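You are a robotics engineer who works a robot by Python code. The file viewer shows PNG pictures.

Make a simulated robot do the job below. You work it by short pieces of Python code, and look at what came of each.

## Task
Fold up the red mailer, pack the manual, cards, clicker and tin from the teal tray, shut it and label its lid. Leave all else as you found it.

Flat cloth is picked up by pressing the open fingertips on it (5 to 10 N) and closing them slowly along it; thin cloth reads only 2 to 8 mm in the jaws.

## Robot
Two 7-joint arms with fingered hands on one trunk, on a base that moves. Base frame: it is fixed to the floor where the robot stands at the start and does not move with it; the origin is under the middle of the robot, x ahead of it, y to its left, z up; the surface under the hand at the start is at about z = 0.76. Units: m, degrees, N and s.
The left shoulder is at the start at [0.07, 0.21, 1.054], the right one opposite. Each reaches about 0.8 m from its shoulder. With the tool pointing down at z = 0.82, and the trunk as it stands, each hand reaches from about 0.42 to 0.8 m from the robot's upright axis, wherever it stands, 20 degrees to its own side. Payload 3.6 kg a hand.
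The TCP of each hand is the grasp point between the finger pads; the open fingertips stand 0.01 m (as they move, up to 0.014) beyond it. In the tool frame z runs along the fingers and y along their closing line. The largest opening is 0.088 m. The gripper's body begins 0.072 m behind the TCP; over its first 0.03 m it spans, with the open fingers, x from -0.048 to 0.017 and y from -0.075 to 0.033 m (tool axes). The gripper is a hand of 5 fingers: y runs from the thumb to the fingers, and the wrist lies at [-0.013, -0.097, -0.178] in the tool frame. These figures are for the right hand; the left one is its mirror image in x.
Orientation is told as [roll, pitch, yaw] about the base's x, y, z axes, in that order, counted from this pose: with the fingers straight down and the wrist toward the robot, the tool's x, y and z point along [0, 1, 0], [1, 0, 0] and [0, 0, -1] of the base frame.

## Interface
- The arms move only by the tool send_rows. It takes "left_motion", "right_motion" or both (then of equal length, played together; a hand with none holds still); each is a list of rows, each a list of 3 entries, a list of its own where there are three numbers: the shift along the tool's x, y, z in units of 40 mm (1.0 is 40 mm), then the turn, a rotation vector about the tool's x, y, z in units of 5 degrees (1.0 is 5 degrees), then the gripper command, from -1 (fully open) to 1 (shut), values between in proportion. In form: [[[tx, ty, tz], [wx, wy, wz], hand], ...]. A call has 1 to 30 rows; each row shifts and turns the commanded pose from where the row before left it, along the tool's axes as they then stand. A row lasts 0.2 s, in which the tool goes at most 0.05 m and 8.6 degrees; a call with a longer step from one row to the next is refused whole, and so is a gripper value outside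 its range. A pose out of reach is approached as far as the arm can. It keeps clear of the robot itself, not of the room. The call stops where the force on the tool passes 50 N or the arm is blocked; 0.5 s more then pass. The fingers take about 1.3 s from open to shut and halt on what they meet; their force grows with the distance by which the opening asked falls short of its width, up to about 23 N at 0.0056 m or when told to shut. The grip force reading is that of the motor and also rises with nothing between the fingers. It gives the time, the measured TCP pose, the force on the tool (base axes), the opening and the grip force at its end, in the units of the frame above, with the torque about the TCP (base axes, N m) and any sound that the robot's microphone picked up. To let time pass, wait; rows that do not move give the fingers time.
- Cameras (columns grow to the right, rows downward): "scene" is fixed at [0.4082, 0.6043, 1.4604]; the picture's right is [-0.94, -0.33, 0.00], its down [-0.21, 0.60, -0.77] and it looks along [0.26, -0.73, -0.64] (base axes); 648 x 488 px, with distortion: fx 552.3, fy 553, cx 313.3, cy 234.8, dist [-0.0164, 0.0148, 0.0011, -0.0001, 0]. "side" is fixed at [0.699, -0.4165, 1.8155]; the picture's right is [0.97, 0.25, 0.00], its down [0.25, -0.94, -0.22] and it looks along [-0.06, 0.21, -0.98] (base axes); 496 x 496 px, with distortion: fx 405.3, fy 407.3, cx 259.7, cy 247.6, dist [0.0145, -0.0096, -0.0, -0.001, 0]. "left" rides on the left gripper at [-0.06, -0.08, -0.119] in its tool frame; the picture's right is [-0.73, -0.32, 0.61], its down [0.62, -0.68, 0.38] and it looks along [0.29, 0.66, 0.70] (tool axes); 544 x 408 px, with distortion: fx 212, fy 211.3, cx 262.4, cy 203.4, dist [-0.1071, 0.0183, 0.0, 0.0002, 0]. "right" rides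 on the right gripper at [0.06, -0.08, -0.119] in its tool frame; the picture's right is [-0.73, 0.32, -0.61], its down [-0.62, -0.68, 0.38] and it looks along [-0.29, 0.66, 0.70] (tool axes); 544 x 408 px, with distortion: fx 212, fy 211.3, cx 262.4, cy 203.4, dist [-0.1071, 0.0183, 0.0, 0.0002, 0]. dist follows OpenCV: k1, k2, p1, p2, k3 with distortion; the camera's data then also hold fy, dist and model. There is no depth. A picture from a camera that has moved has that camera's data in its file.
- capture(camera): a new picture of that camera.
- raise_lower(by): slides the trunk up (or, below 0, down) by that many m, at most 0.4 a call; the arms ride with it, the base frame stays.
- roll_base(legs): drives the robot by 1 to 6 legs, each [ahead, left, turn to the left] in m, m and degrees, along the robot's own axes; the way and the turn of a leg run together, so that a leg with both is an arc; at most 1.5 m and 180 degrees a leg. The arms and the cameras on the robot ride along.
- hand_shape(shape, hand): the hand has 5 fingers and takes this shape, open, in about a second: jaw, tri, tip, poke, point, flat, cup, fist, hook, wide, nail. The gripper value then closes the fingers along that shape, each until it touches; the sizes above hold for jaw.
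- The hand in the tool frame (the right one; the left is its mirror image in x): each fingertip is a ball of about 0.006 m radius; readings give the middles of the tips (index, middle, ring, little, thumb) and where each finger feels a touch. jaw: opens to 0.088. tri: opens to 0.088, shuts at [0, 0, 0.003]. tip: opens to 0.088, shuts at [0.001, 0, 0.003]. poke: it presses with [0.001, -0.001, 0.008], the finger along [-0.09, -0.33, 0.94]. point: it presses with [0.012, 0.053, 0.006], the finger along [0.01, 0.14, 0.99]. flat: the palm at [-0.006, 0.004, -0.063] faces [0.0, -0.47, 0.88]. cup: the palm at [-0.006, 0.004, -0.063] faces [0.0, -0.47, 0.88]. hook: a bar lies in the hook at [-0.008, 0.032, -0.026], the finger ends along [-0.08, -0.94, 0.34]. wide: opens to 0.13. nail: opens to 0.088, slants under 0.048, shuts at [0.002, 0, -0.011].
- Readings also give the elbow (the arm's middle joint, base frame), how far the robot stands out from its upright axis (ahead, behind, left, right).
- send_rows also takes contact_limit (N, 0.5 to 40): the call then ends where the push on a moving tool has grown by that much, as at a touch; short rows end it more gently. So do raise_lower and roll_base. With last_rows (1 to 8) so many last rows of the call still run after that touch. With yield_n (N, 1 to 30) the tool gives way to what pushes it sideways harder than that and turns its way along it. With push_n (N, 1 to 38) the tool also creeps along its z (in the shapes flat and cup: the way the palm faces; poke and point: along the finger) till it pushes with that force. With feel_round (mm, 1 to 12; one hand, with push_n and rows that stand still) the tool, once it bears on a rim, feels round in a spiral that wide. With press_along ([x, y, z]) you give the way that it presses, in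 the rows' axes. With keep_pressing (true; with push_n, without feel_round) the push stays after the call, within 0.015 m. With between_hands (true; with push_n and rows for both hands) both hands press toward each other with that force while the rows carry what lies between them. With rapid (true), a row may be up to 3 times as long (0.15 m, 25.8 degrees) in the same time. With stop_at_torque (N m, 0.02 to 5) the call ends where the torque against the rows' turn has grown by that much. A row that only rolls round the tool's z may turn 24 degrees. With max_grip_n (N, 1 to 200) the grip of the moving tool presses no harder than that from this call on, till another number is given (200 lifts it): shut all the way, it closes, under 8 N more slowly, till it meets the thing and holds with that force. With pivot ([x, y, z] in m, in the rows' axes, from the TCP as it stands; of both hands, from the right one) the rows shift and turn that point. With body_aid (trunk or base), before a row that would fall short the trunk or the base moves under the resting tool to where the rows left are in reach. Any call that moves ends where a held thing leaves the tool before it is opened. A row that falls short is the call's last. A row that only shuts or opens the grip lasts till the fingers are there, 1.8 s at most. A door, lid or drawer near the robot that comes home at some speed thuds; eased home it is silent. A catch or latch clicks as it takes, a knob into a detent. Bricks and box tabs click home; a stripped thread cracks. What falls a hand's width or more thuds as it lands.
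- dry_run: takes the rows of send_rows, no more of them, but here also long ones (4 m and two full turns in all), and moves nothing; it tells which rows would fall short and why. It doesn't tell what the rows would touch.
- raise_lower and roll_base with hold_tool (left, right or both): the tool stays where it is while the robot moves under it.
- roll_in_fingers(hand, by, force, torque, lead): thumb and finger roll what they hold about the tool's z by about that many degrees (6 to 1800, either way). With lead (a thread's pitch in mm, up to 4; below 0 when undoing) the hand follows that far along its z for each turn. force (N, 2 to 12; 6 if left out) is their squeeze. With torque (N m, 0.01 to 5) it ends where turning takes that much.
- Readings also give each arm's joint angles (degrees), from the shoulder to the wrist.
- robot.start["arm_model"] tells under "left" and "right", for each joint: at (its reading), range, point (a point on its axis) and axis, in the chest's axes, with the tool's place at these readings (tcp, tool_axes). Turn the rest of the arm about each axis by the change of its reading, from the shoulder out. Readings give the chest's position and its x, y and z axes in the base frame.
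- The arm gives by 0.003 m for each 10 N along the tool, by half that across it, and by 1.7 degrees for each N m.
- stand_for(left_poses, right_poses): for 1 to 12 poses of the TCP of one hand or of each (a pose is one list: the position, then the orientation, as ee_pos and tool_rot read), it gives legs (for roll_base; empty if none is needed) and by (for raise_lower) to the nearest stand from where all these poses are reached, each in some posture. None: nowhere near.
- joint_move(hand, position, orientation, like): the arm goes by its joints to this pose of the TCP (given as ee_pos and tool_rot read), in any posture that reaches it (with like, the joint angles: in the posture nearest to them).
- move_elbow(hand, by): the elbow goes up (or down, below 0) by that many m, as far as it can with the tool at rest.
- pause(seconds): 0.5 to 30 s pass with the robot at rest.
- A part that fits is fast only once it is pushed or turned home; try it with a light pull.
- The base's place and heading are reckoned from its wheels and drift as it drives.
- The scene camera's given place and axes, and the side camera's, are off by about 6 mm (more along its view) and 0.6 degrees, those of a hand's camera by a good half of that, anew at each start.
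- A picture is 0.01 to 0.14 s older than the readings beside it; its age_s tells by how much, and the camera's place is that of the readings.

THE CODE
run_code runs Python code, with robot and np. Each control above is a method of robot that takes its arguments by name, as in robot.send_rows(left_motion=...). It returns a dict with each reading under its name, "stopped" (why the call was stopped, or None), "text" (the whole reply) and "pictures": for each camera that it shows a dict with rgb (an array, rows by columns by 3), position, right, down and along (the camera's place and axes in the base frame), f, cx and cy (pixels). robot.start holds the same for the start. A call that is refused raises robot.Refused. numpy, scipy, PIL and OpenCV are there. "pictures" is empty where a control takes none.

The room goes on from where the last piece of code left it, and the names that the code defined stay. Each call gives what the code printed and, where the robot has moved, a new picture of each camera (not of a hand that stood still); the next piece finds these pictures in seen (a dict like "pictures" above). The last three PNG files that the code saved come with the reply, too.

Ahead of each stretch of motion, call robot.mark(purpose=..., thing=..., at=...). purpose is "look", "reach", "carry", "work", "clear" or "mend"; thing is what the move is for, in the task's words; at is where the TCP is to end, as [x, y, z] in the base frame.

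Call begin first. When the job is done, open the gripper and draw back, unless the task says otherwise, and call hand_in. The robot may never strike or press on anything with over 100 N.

Request:
begin()

```text
The code runs in /workdir/runs/start0.
t: 0.0
left_ee_pos: [0.5621, -0.0847, 1.0647]
left_tool_rot: [0.1, 0.1, 0.0]
left_force: [-0.7, 0.3, 0.4]
left_torque: [0.01, 0.02, -0.06]
left_width: 0.0878
left_grasp_force: 0.1
left_shape: jaw
left_fingertips: [[-0.0055, 0.0488, 0.0017], [0.0088, 0.0501, 0.0033], [0.0223, 0.0505, -0.0008], [0.0355, 0.0481, -0.0164], [-0.0008, -0.0498, 0.001]]
left_joint angles: [120.8, 1.7, -97.4, 71.7, 86.4, -80.8, 70.7]
left_elbow: [0.3383, 0.189, 1.2084]
right_ee_pos: [0.3673, -0.4339, 0.8997]
right_tool_rot: [0.1, 0.1, 0.0]
right_force: [0.0, -0.1, 0.2]
right_torque: [0.0, 0.01, 0.04]
right_width: 0.0875
right_grasp_force: 0.3
right_shape: jaw
right_fingertips: [[0.0042, 0.0492, 0.0022], [-0.0096, 0.0505, 0.0027], [-0.023, 0.0494, -0.0001], [-0.0361, 0.0474, -0.0162], [0.0, -0.0507, 0.0012]]
right_joint angles: [2.7, 146.2, -43.1, 129.4, 36.4, 4.8, 91.0]
right_elbow: [0.0797, -0.3948, 1.2991]
trunk travel left (down, up): [-0.59, 0.35]
robot x, y, heading: [0.0025, -0.0002, 0.2]
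stands out: [0.626, 0.267, 0.267, 0.495]
chest position: [0.0023, -0.0015, 1.0534]
chest axes: [[1.0, 0.0, -0.0023], [0.0, 1.0, 0.0016], [0.0023, -0.0016, 1.0]]
at 0 s; pictures: scene, right, left, side
```

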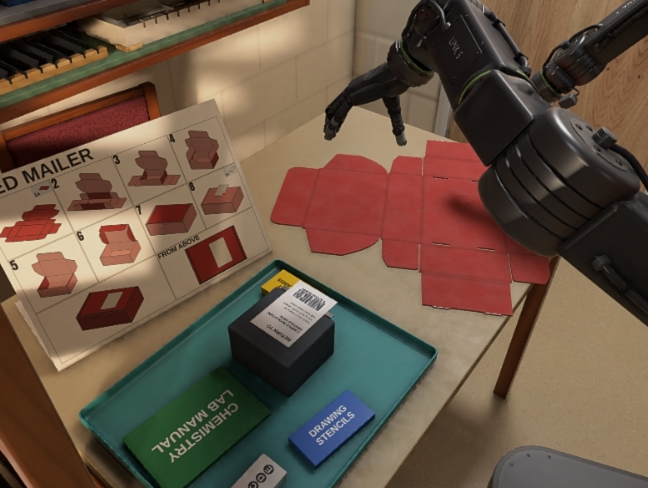

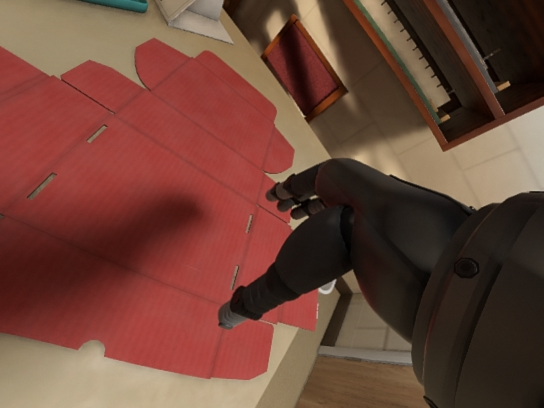

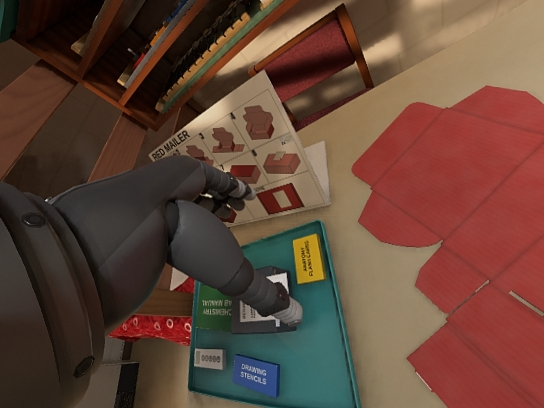

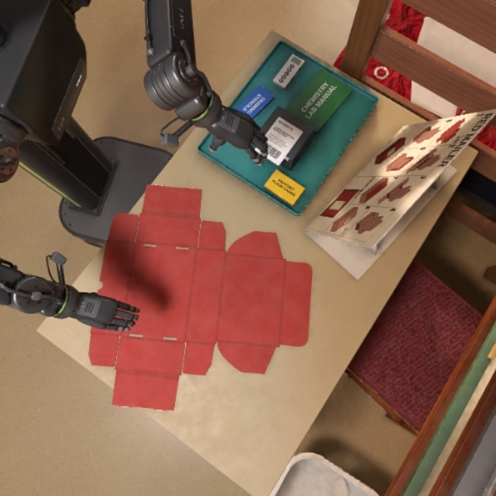

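```python
from PIL import Image
import cv2, os, json
print(os.getcwd())
print(robot.start.keys())
P=robot.start['pictures']
for k,v in P.items():
    print(k,{a:(b if a!='rgb' else b.shape) for a,b in v.items()})
def crop(pic,x0,y0,x1,y1,s,name):
    im=pic['rgb'][y0:y1,x0:x1]
    im=cv2.resize(im,None,fx=s,fy=s,interpolation=cv2.INTER_CUBIC)
    Image.fromarray(im).save(name)
crop(P['scene'],0,90,290,380,4,'a.png')
crop(P['scene'],60,240,460,488,3,'b.png')
crop(P['side'],20,20,496,496,2.5,'c.png')
print(robot.start['arm_model'])
print([m for m in dir(robot) if not m.startswith('_')])
```

```text
/workdir/runs/start0
dict_keys(['stopped', 'text', 't', 'left_ee_pos', 'left_tool_rot', 'left_force', 'left_torque', 'left_width', 'left_grasp_force', 'left_shape', 'left_fingertips', 'left_joint angles', 'left_elbow', 'right_ee_pos', 'right_tool_rot', 'right_force', 'right_torque', 'right_width', 'right_grasp_force', 'right_shape', 'right_fingertips', 'right_joint angles', 'right_elbow', 'trunk travel left (down, up)', 'robot x, y, heading', 'stands out', 'chest position', 'chest axes', 'pictures', 'arm_model'])
scene {'position': array([0.4082, 0.6043, 1.4604]), 'right': array([-0.9429, -0.333 ,  0.    ]), 'down': array([-0.2127,  0.6024, -0.7693]), 'along': array([ 0.2561, -0.7254, -0.6389]), 'f': 552.3, 'cx': 313.3, 'cy': 234.8, 'fy': 553.0, 'dist': array([-0.0164,  0.0148,  0.0011, -0.0001,  0.    ]), 'model': 'radial', 'age_s': 0.085, 'rgb': (488, 648, 3)}
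right {'position': array([ 0.2863, -0.374 ,  1.0183]), 'right': array([ 0.3232, -0.7269,  0.606 ]), 'down': array([-0.6824, -0.6226, -0.383 ]), 'along': array([ 0.6556, -0.2898, -0.6972]), 'f': 212.0, 'cx': 262.4, 'cy': 203.4, 'fy': 211.3, 'dist': array([-0.1071,  0.0183,  0.    ,  0.0002,  0.    ]), 'model': 'radial', 'age_s': 0.041, 'rgb': (408, 544, 3)}
left {'position': array([ 0.4837, -0.1473,  1.1841]), 'right': array([-0.324 , -0.7253, -0.6074]), 'down': array([-0.6813,  0.6243, -0.3822]), 'along': array([ 0.6564,  0.29  , -0.6965]), 'f': 212.0, 'cx': 262.4, 'cy': 203.4, 'fy': 211.3, 'dist': array([-0.1071,  0.0183,  0.    ,  0.0002,  0.    ]), 'model': 'radial', 'age_s': 0.023, 'rgb': (408, 544, 3)}
side {'position': array([ 0.699 , -0.4165,  1.8155]), 'right': array([0.9674, 0.2534, 0.    ]), 'down': array([ 0.2473, -0.944 , -0.2185]), 'along': array([-0.0554,  0.2113, -0.9758]), 'f': 405.3, 'cx': 259.7, 'cy': 247.6, 'fy': 407.3, 'dist': array([ 0.0145, -0.0096, -0.    , -0.001 ,  0.    ]), 'model': 'radial', 'age_s': 0.115, 'rgb': (496, 496, 3)}
{'left': {'at': [120.81, 1.71, -97.39, 71.66, 86.4, -80.85, 70.67], 'range': [[-66.0, 170.0], [-23.0, 147.0], [-147.0, 147.0], [2.0, 144.0], [-164.0, 164.0], [-81.0, 81.0], [-172.0, 172.0]], 'point': [[0.0676, 0.144, 0.0001], [0.0676, 0.212, 0.0], [0.1465, 0.2148, 0.0473], [0.3333, 0.1925, 0.1549], [0.3894, 0.1156, 0.1767], [0.46, -0.0688, 0.1911], [0.4933, -0.0689, 0.1473]], 'axis': [[0.0, -1.0, 0.0016], [-0.5141, 0.0014, 0.8577], [-0.8573, -0.0306, -0.5138], [0.5065, 0.1273, -0.8528], [-0.3567, 0.9314, -0.0728], [-0.7516, -0.3324, -0.5698], [-0.6045, 0.0015, 0.7966]], 'slides': [False, False, False, False, False, False, False], 'tcp': [0.5575, -0.0818, 0.0137], 'tool_axes': [[-0.0003, 1.0, -0.0022], [1.0, 0.0003, 0.0034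], [0.0034, -0.0022, -1.0]]}, 'right': {'at': [2.68, 146.16, -43.11, 129.44, 36.44, 4.84, 91.03], 'range': [[-66.0, 170.0], [-23.0, 147.0], [-147.0, 147.0], [2.0, 144.0], [-164.0, 164.0], [-81.0, 81.0], [-172.0, 172.0]], 'point': [[0.0676, -0.1407, 0.0005], [0.0676, -0.2086, 0.0006], [0.0639, -0.2597, 0.0771], [0.0769, -0.3956, 0.2454], [0.1461, -0.4266, 0.1838], [0.2656, -0.4436, 0.0269], [0.2988, -0.4437, -0.017]], 'axis': [[0.0, -1.0, 0.0016], [-0.9988, -0.0001, -0.049], [-0.0407, -0.5556, 0.8305], [0.6626, 0.6071, 0.4386], [0.6034, -0.0859, -0.7928], [0.7966, 0.0193, 0.6042], [0.6044, -0.0015, -0.7967]], 'slides': [False, False, False, False, False, False, False], 'tcp': [0.363, -0.4313, -0.1507], 'tool_axes': [[0.0, 1.0, -0.0019], [1.0, 0.0001, 0.0032], [0.0032, -0.0019, -1.0]]}}
['Refused', 'start']
at 0 s; pictures: a.png, b.png, c.png
```

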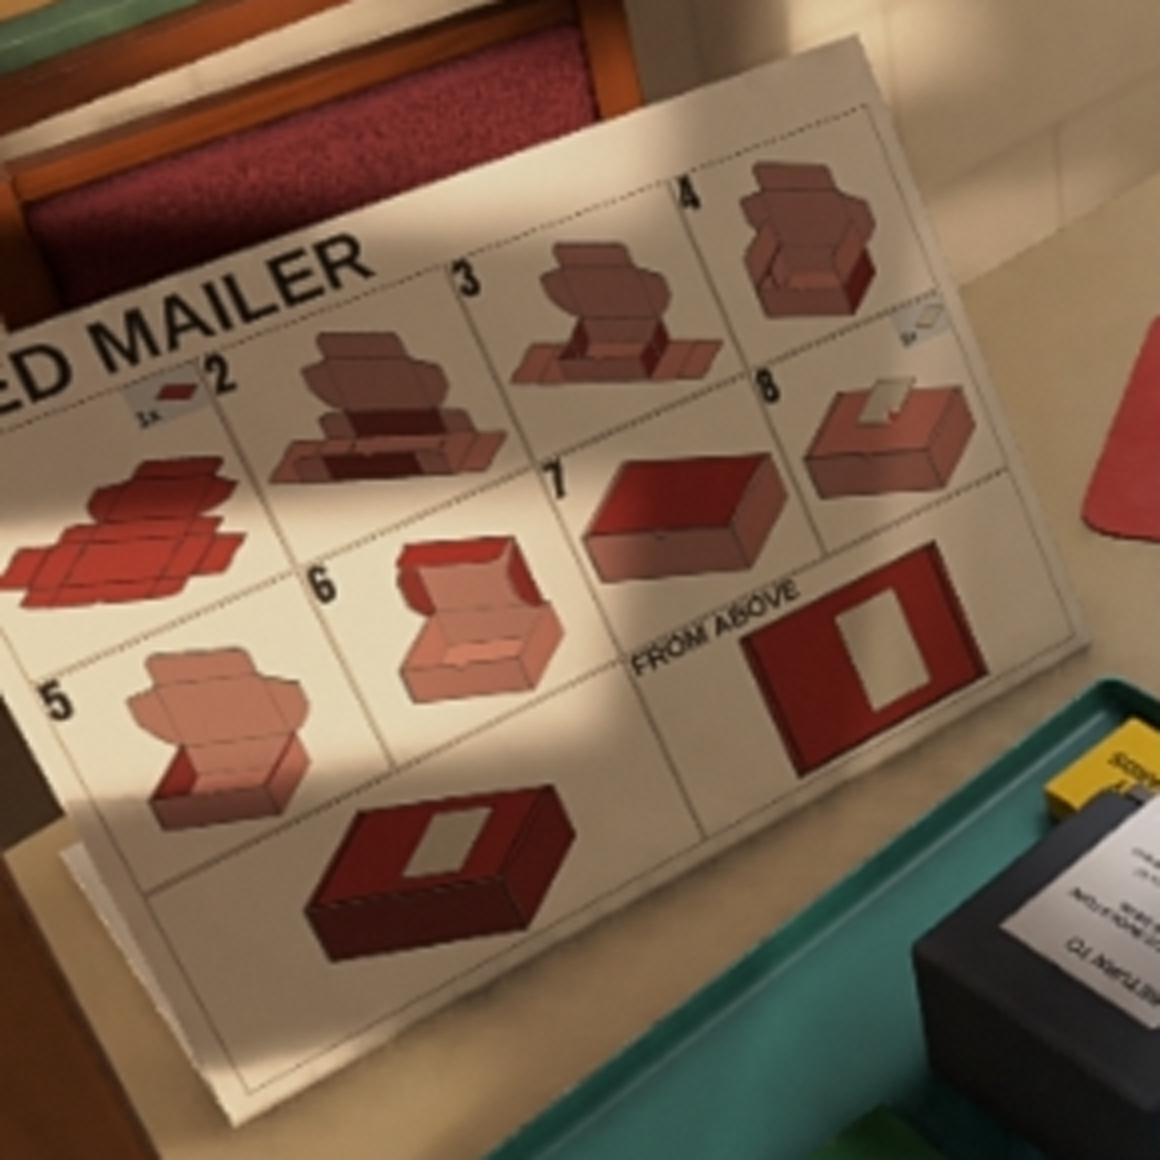

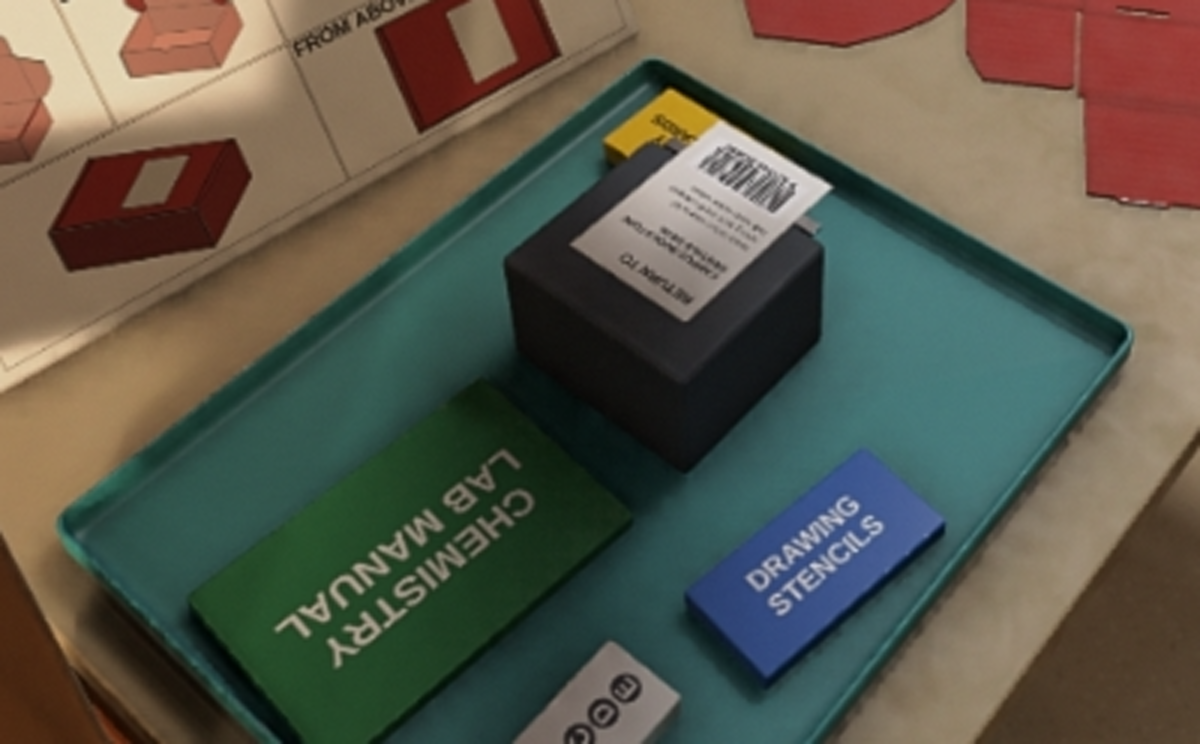

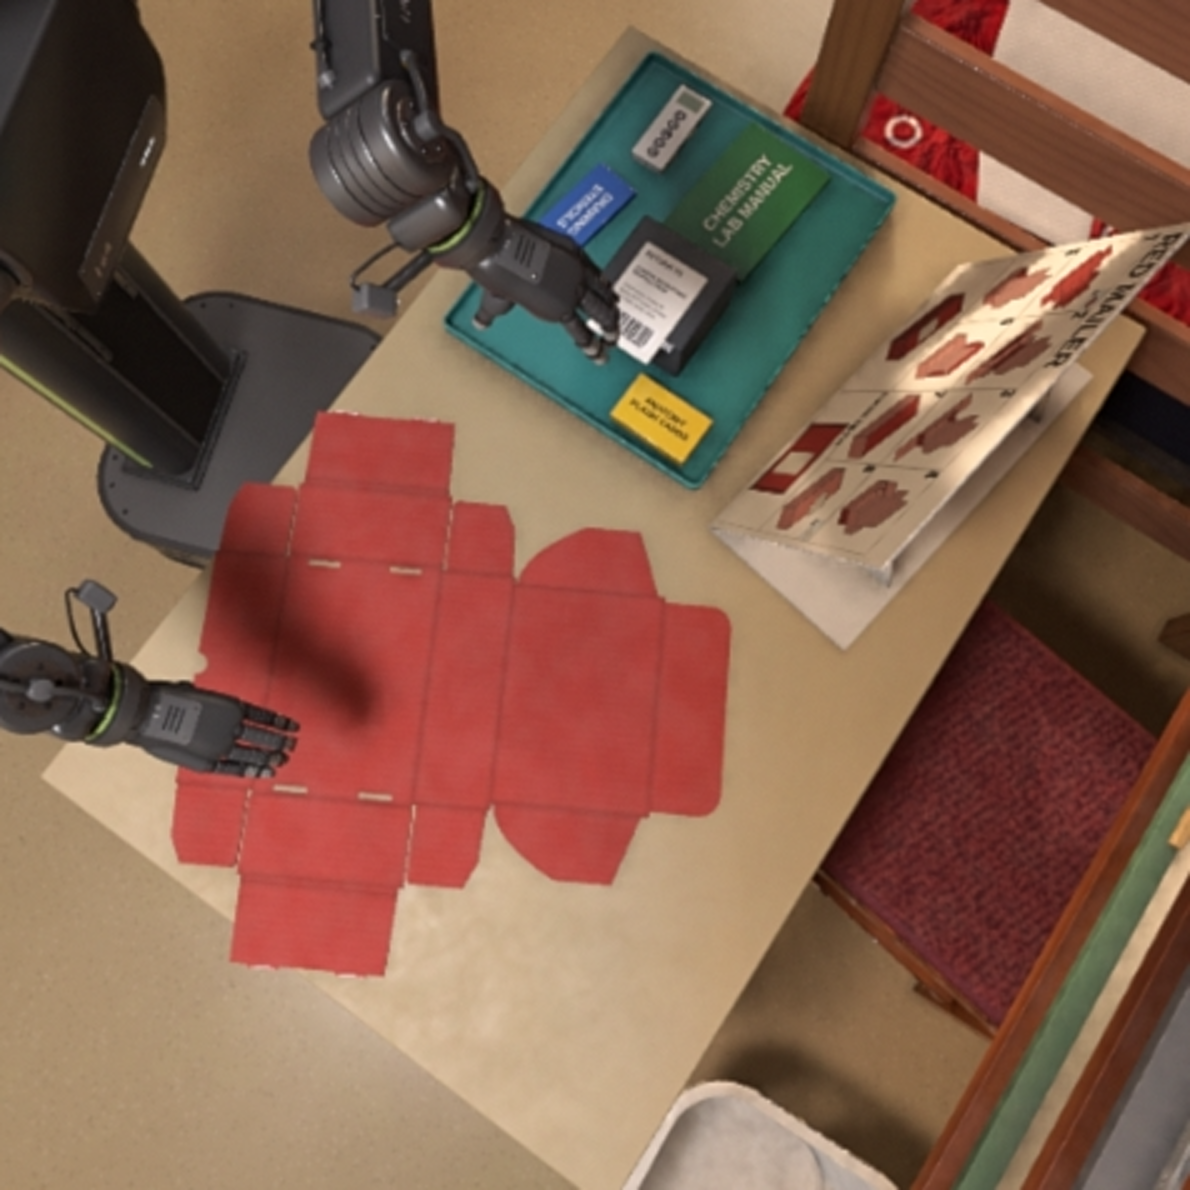

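```python
from scipy.spatial.transform import Rotation as Rot
def camK(p): return np.array([[p['f'],0,p['cx']],[0,p.get('fy',p['f']),p['cy']],[0,0,1.]])
def camR(p):
    R=np.array([p['right'],p['down'],p['along']],float)
    u,s,vt=np.linalg.svd(R); return u@vt
def proj(p,X):
    X=np.asarray(X,float); sh=X.shape[:-1]
    Xc=(X.reshape(-1,3)-p['position'])@camR(p).T
    z=Xc[:,2].copy(); z[z<1e-4]=np.nan
    x=Xc[:,0]/z; y=Xc[:,1]/z
    k1,k2,p1,p2,k3=p['dist']; r2=x*x+y*y
    d=1+k1*r2+k2*r2**2+k3*r2**3
    xd=x*d+2*p1*x*y+p2*(r2+2*x*x); yd=y*d+p1*(r2+2*y*y)+2*p2*x*y
    return np.stack([p['f']*xd+p['cx'],p['fy']*yd+p['cy']],-1).reshape(*sh,2)
def ray(p,uv):
    uv=np.asarray(uv,float).reshape(-1,1,2)
    n=cv2.undistortPointsIter(uv,camK(p),np.array(p['dist'],float),None,None,(3,100,1e-9)).reshape(-1,2)
    d=np.c_[n,np.ones(len(n))]@camR(p)
    return d/np.linalg.norm(d,axis=1,keepdims=True)
def onz(p,uv,z):
    d=ray(p,uv); t=(z-p['position'][2])/d[:,2]
    r=p['position']+d*t[:,None]
    return r[0] if np.ndim(uv)==1 else r
def tri(obs):
    A=np.zeros((3,3)); b=np.zeros(3)
    for p,uv in obs:
        d=ray(p,uv)[0]; M=np.eye(3)-np.outer(d,d); A+=M; b+=M@p['position']
    X=np.linalg.solve(A,b)
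    return X,[np.round(proj(p,X)-uv,1) for p,uv in obs]
def rect(p,x0,x1,y0,y1,z,res=0.001):
    # image: up = +x, left = +y
    xs=np.arange(x1,x0,-res); ys=np.arange(y1,y0,-res)
    X=np.stack([*np.meshgrid(xs,ys,indexing='ij'),np.full((len(xs),len(ys)),z)],-1)
    uv=np.nan_to_num(proj(p,X),nan=-1e4).astype(np.float32)
    return cv2.remap(p['rgb'],uv[...,0],uv[...,1],cv2.INTER_CUBIC)
def grid(im,x0,x1,y0,y1,res,step=0.05):
    im=im.copy()
    for x in np.arange(np.ceil(x0/step)*step,x1,step):
        r=int(round((x1-x)/res)); cv2.line(im,(0,r),(10,r),(255,255,0),1); cv2.putText(im,'%.2f'%x,(10,r+4),0,0.4,(255,255,0),1)
        for y in np.arange(np.ceil(y0/step)*step,y1,step):
            c=int(round((y1-y)/res)); cv2.drawMarker(im,(c,r),(255,255,0),cv2.MARKER_CROSS,5,1)
    for y in np.arange(np.ceil(y0/step)*step,y1,step):
        c=int(round((y1-y)/res)); cv2.putText(im,'%.2f'%y,(c-15,12),0,0.4,(255,255,0),1)
    return im
def save(im,n): Image.fromarray(im).save(n)
B=(0.15,1.15,-0.75,0.45)
for k,n in (('side','a.png'),('scene','b.png'),('right','c.png')):
    save(grid(rect(P[k],*B,0.76),*B,0.001),n)
```

```text
at 0 s; pictures: a.png, b.png, c.png
```

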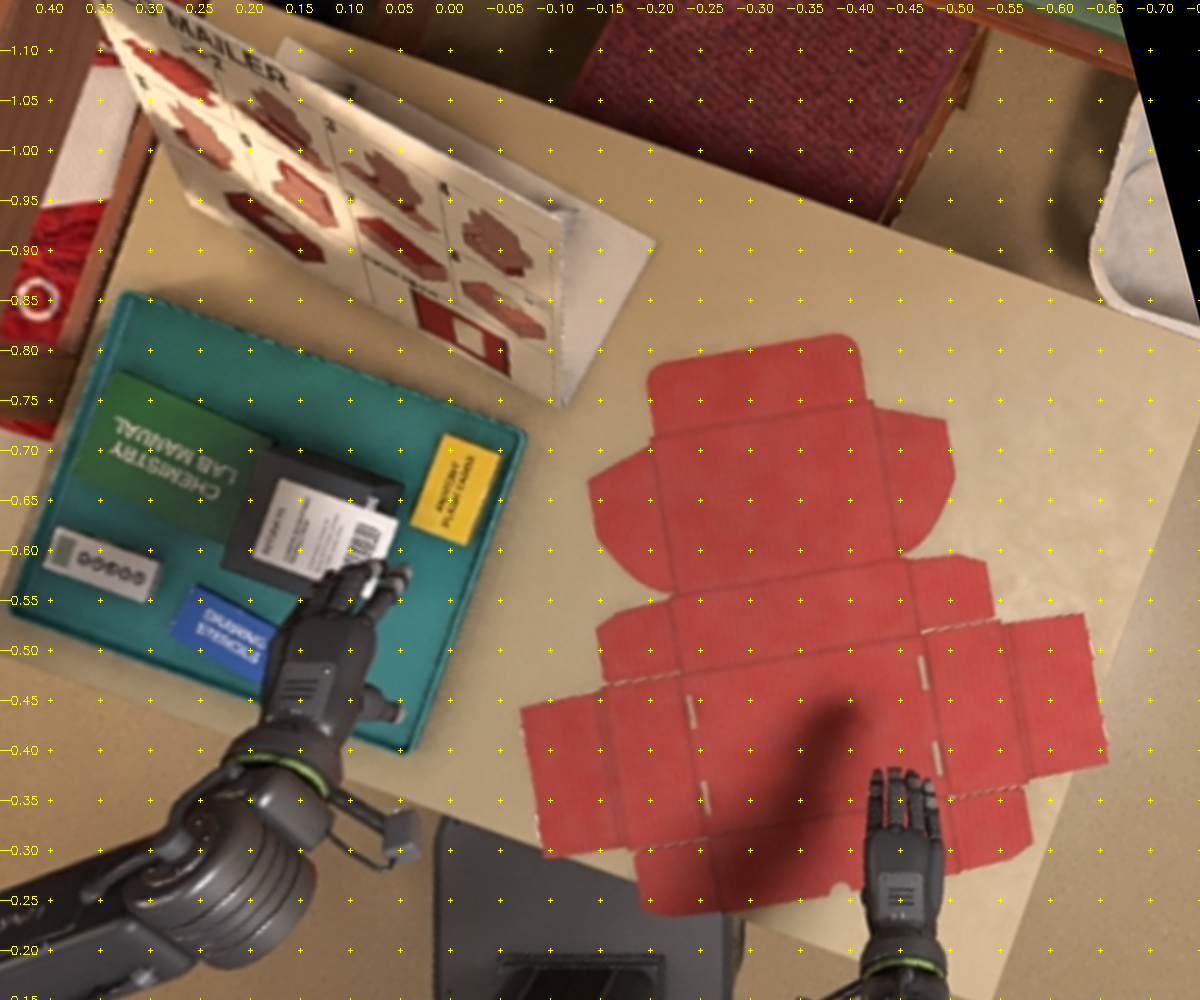

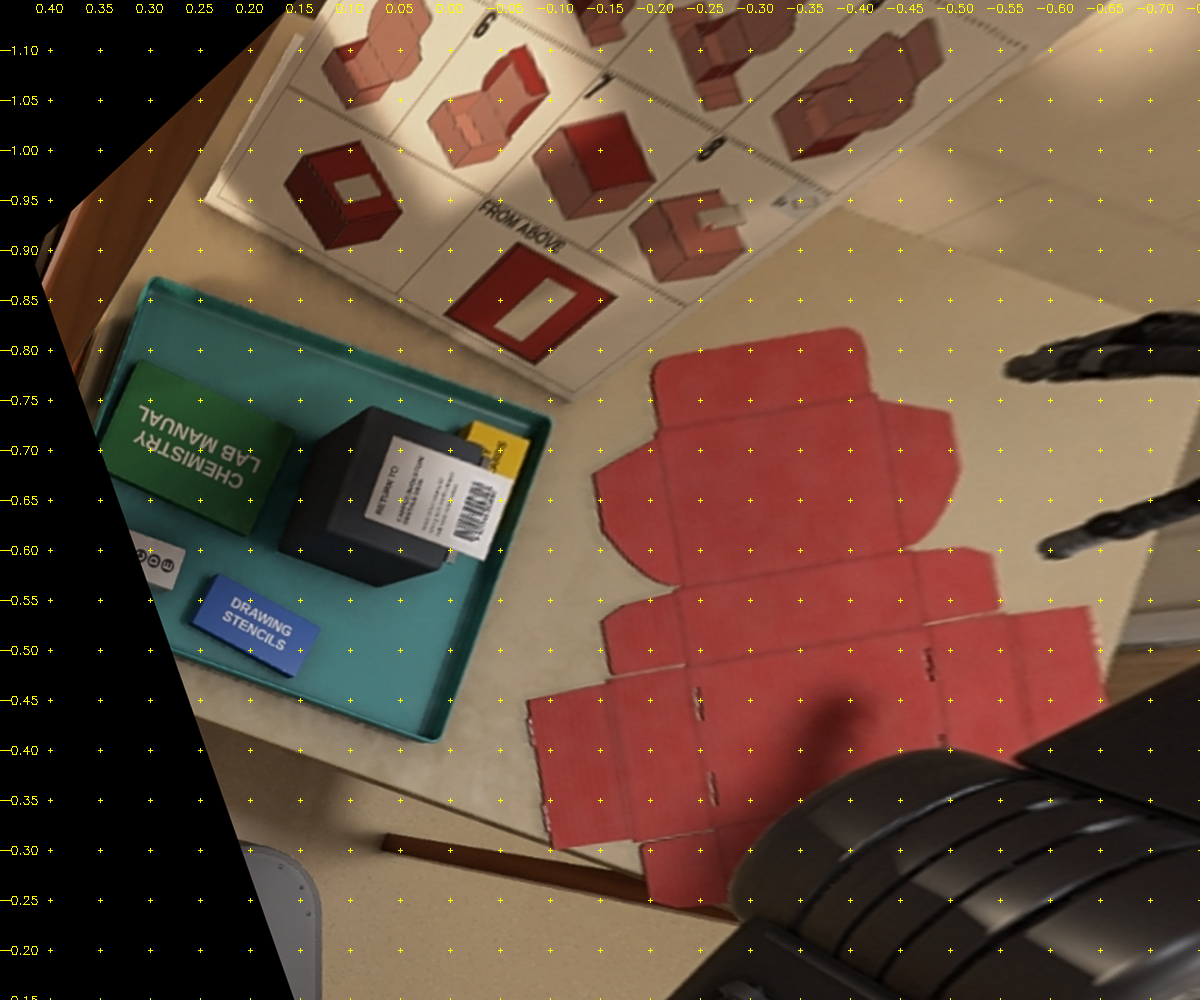

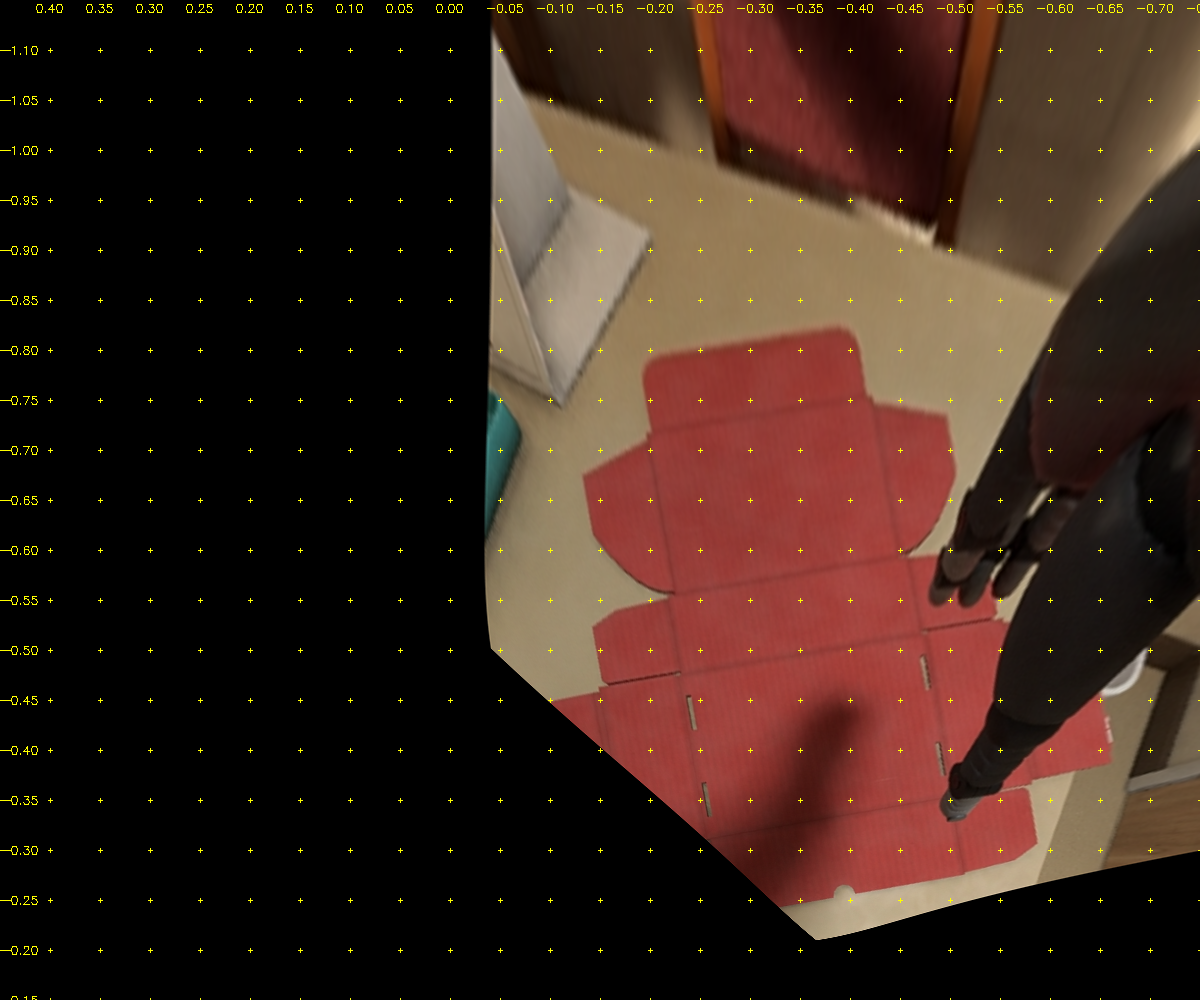

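```python
def cap(cam,n=1):
    ims=[]
    for i in range(n):
        r=robot.capture(camera=cam); p=r['pictures'][cam]; ims.append(p['rgb'].astype(np.float32))
    p=dict(p); p['rgb']=np.clip(np.mean(ims,0)+0.5,0,255).astype(np.uint8); return p
r=robot.capture(camera='scene'); print(r['text']); print(r.keys())
A0={k:cap(k,6) for k in ('scene','side','left','right')}
crop(A0['scene'],260,130,570,330,4,'a.png')
crop(A0['right'],0,0,340,400,3.2,'b.png')
crop(A0['left'],320,70,544,408,4,'c.png')
```

```text
taken
dict_keys(['stopped', 'text', 'taken', 'pictures'])
at 0 s; pictures: a.png, b.png, c.png
```

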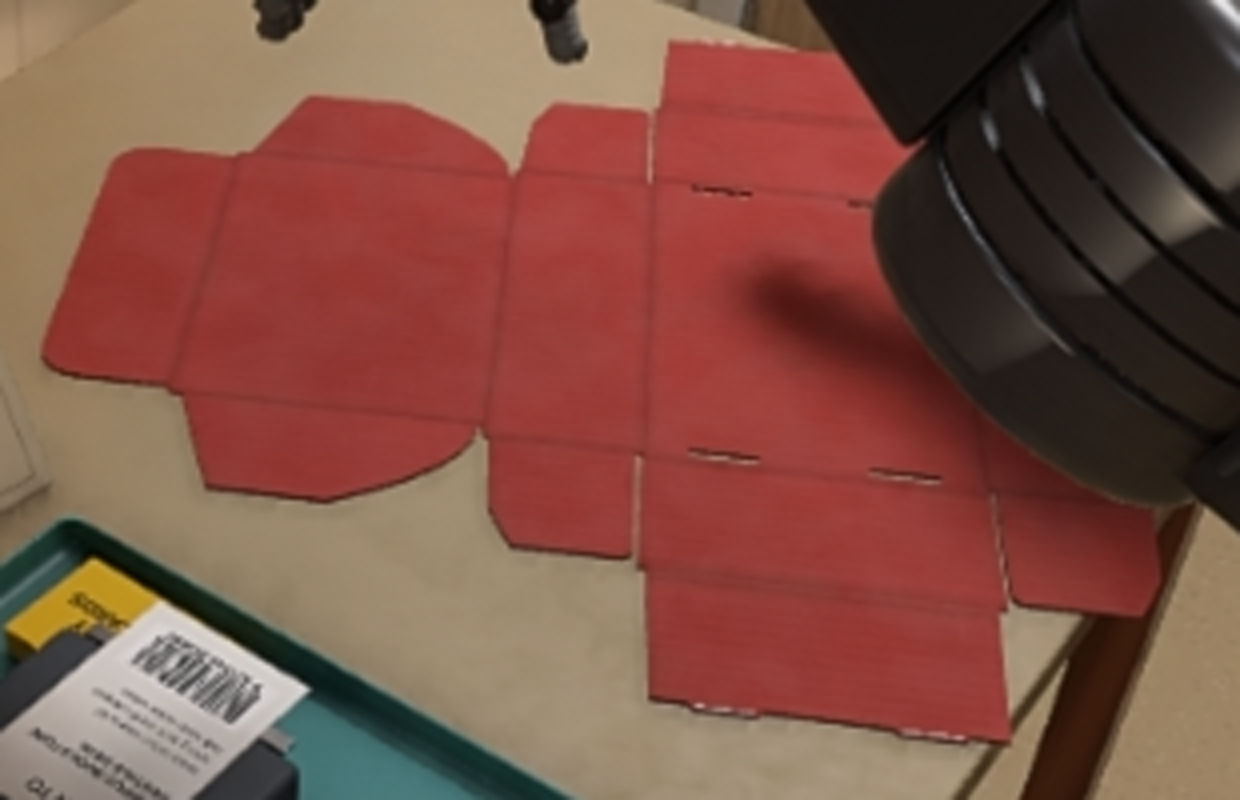

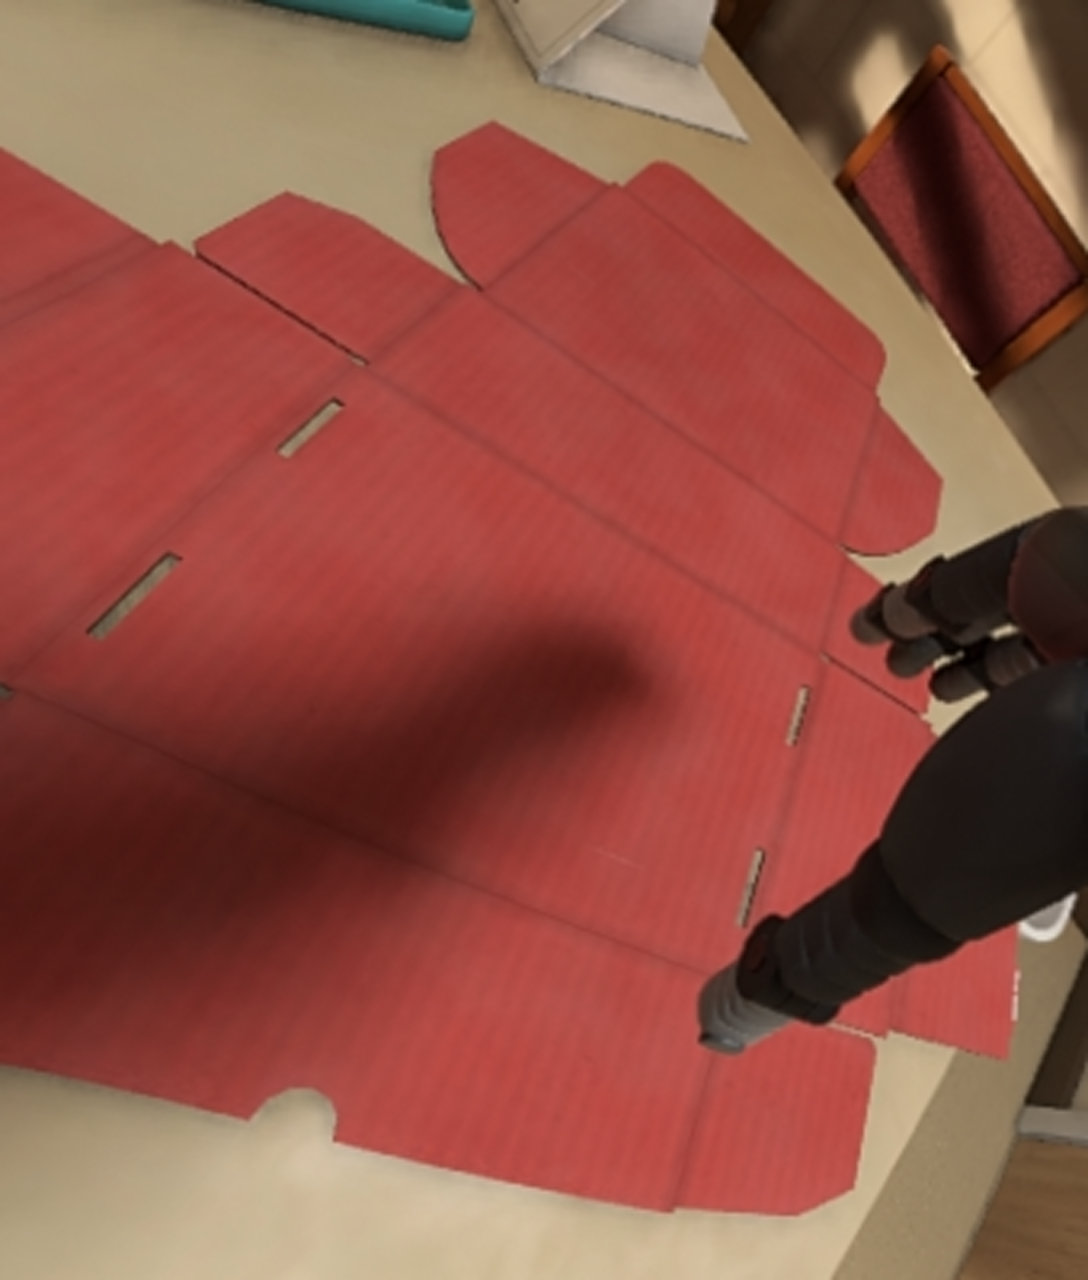

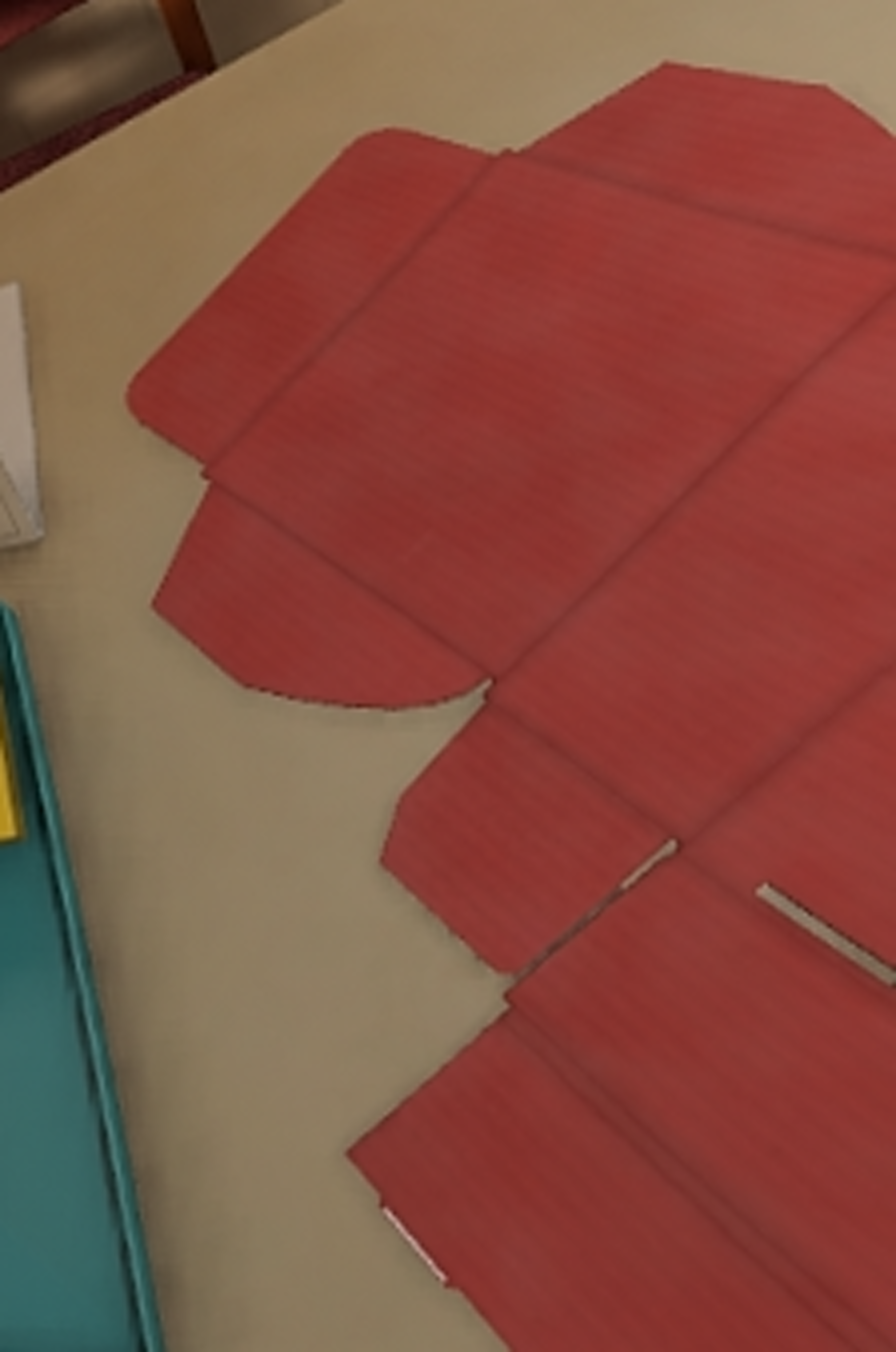

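```python
def frame(o,yaw):
    c,s=np.cos(np.radians(yaw)),np.sin(np.radians(yaw))
    T=np.eye(4); T[:3,:3]=[[c,-s,0],[s,c,0],[0,0,1]]; T[:3,3]=o; return T
def tf(T,X): return np.asarray(X,float)@T[:3,:3].T+T[:3,3]
def rectT(p,T,x0,x1,y0,y1,z=0,res=0.0005):
    xs=x1-np.arange(int(round((x1-x0)/res)))*res; ys=y1-np.arange(int(round((y1-y0)/res)))*res
    X=np.stack([*np.meshgrid(xs,ys,indexing='ij'),np.full((len(xs),len(ys)),z)],-1)
    uv=np.nan_to_num(proj(p,tf(T,X)),nan=-1e4).astype(np.float32)
    return cv2.remap(p['rgb'],uv[...,0],uv[...,1],cv2.INTER_CUBIC)
TB0=frame([0.415,-0.366,0.762],9.5)
BB=(-0.2,0.45,-0.32,0.32)
def enh(im,g=1.6):
    f=im.astype(np.float32); b=cv2.GaussianBlur(f,(0,0),5)
    return np.clip(f+g*(f-b),0,255).astype(np.uint8)
for k,n in (('side','a.png'),('right','b.png'),('left','c.png')):
    save(grid(enh(rectT(A0[k],TB0,*BB)),*BB,0.0005),n)
```

```text
at 0 s; pictures: a.png, b.png, c.png
```

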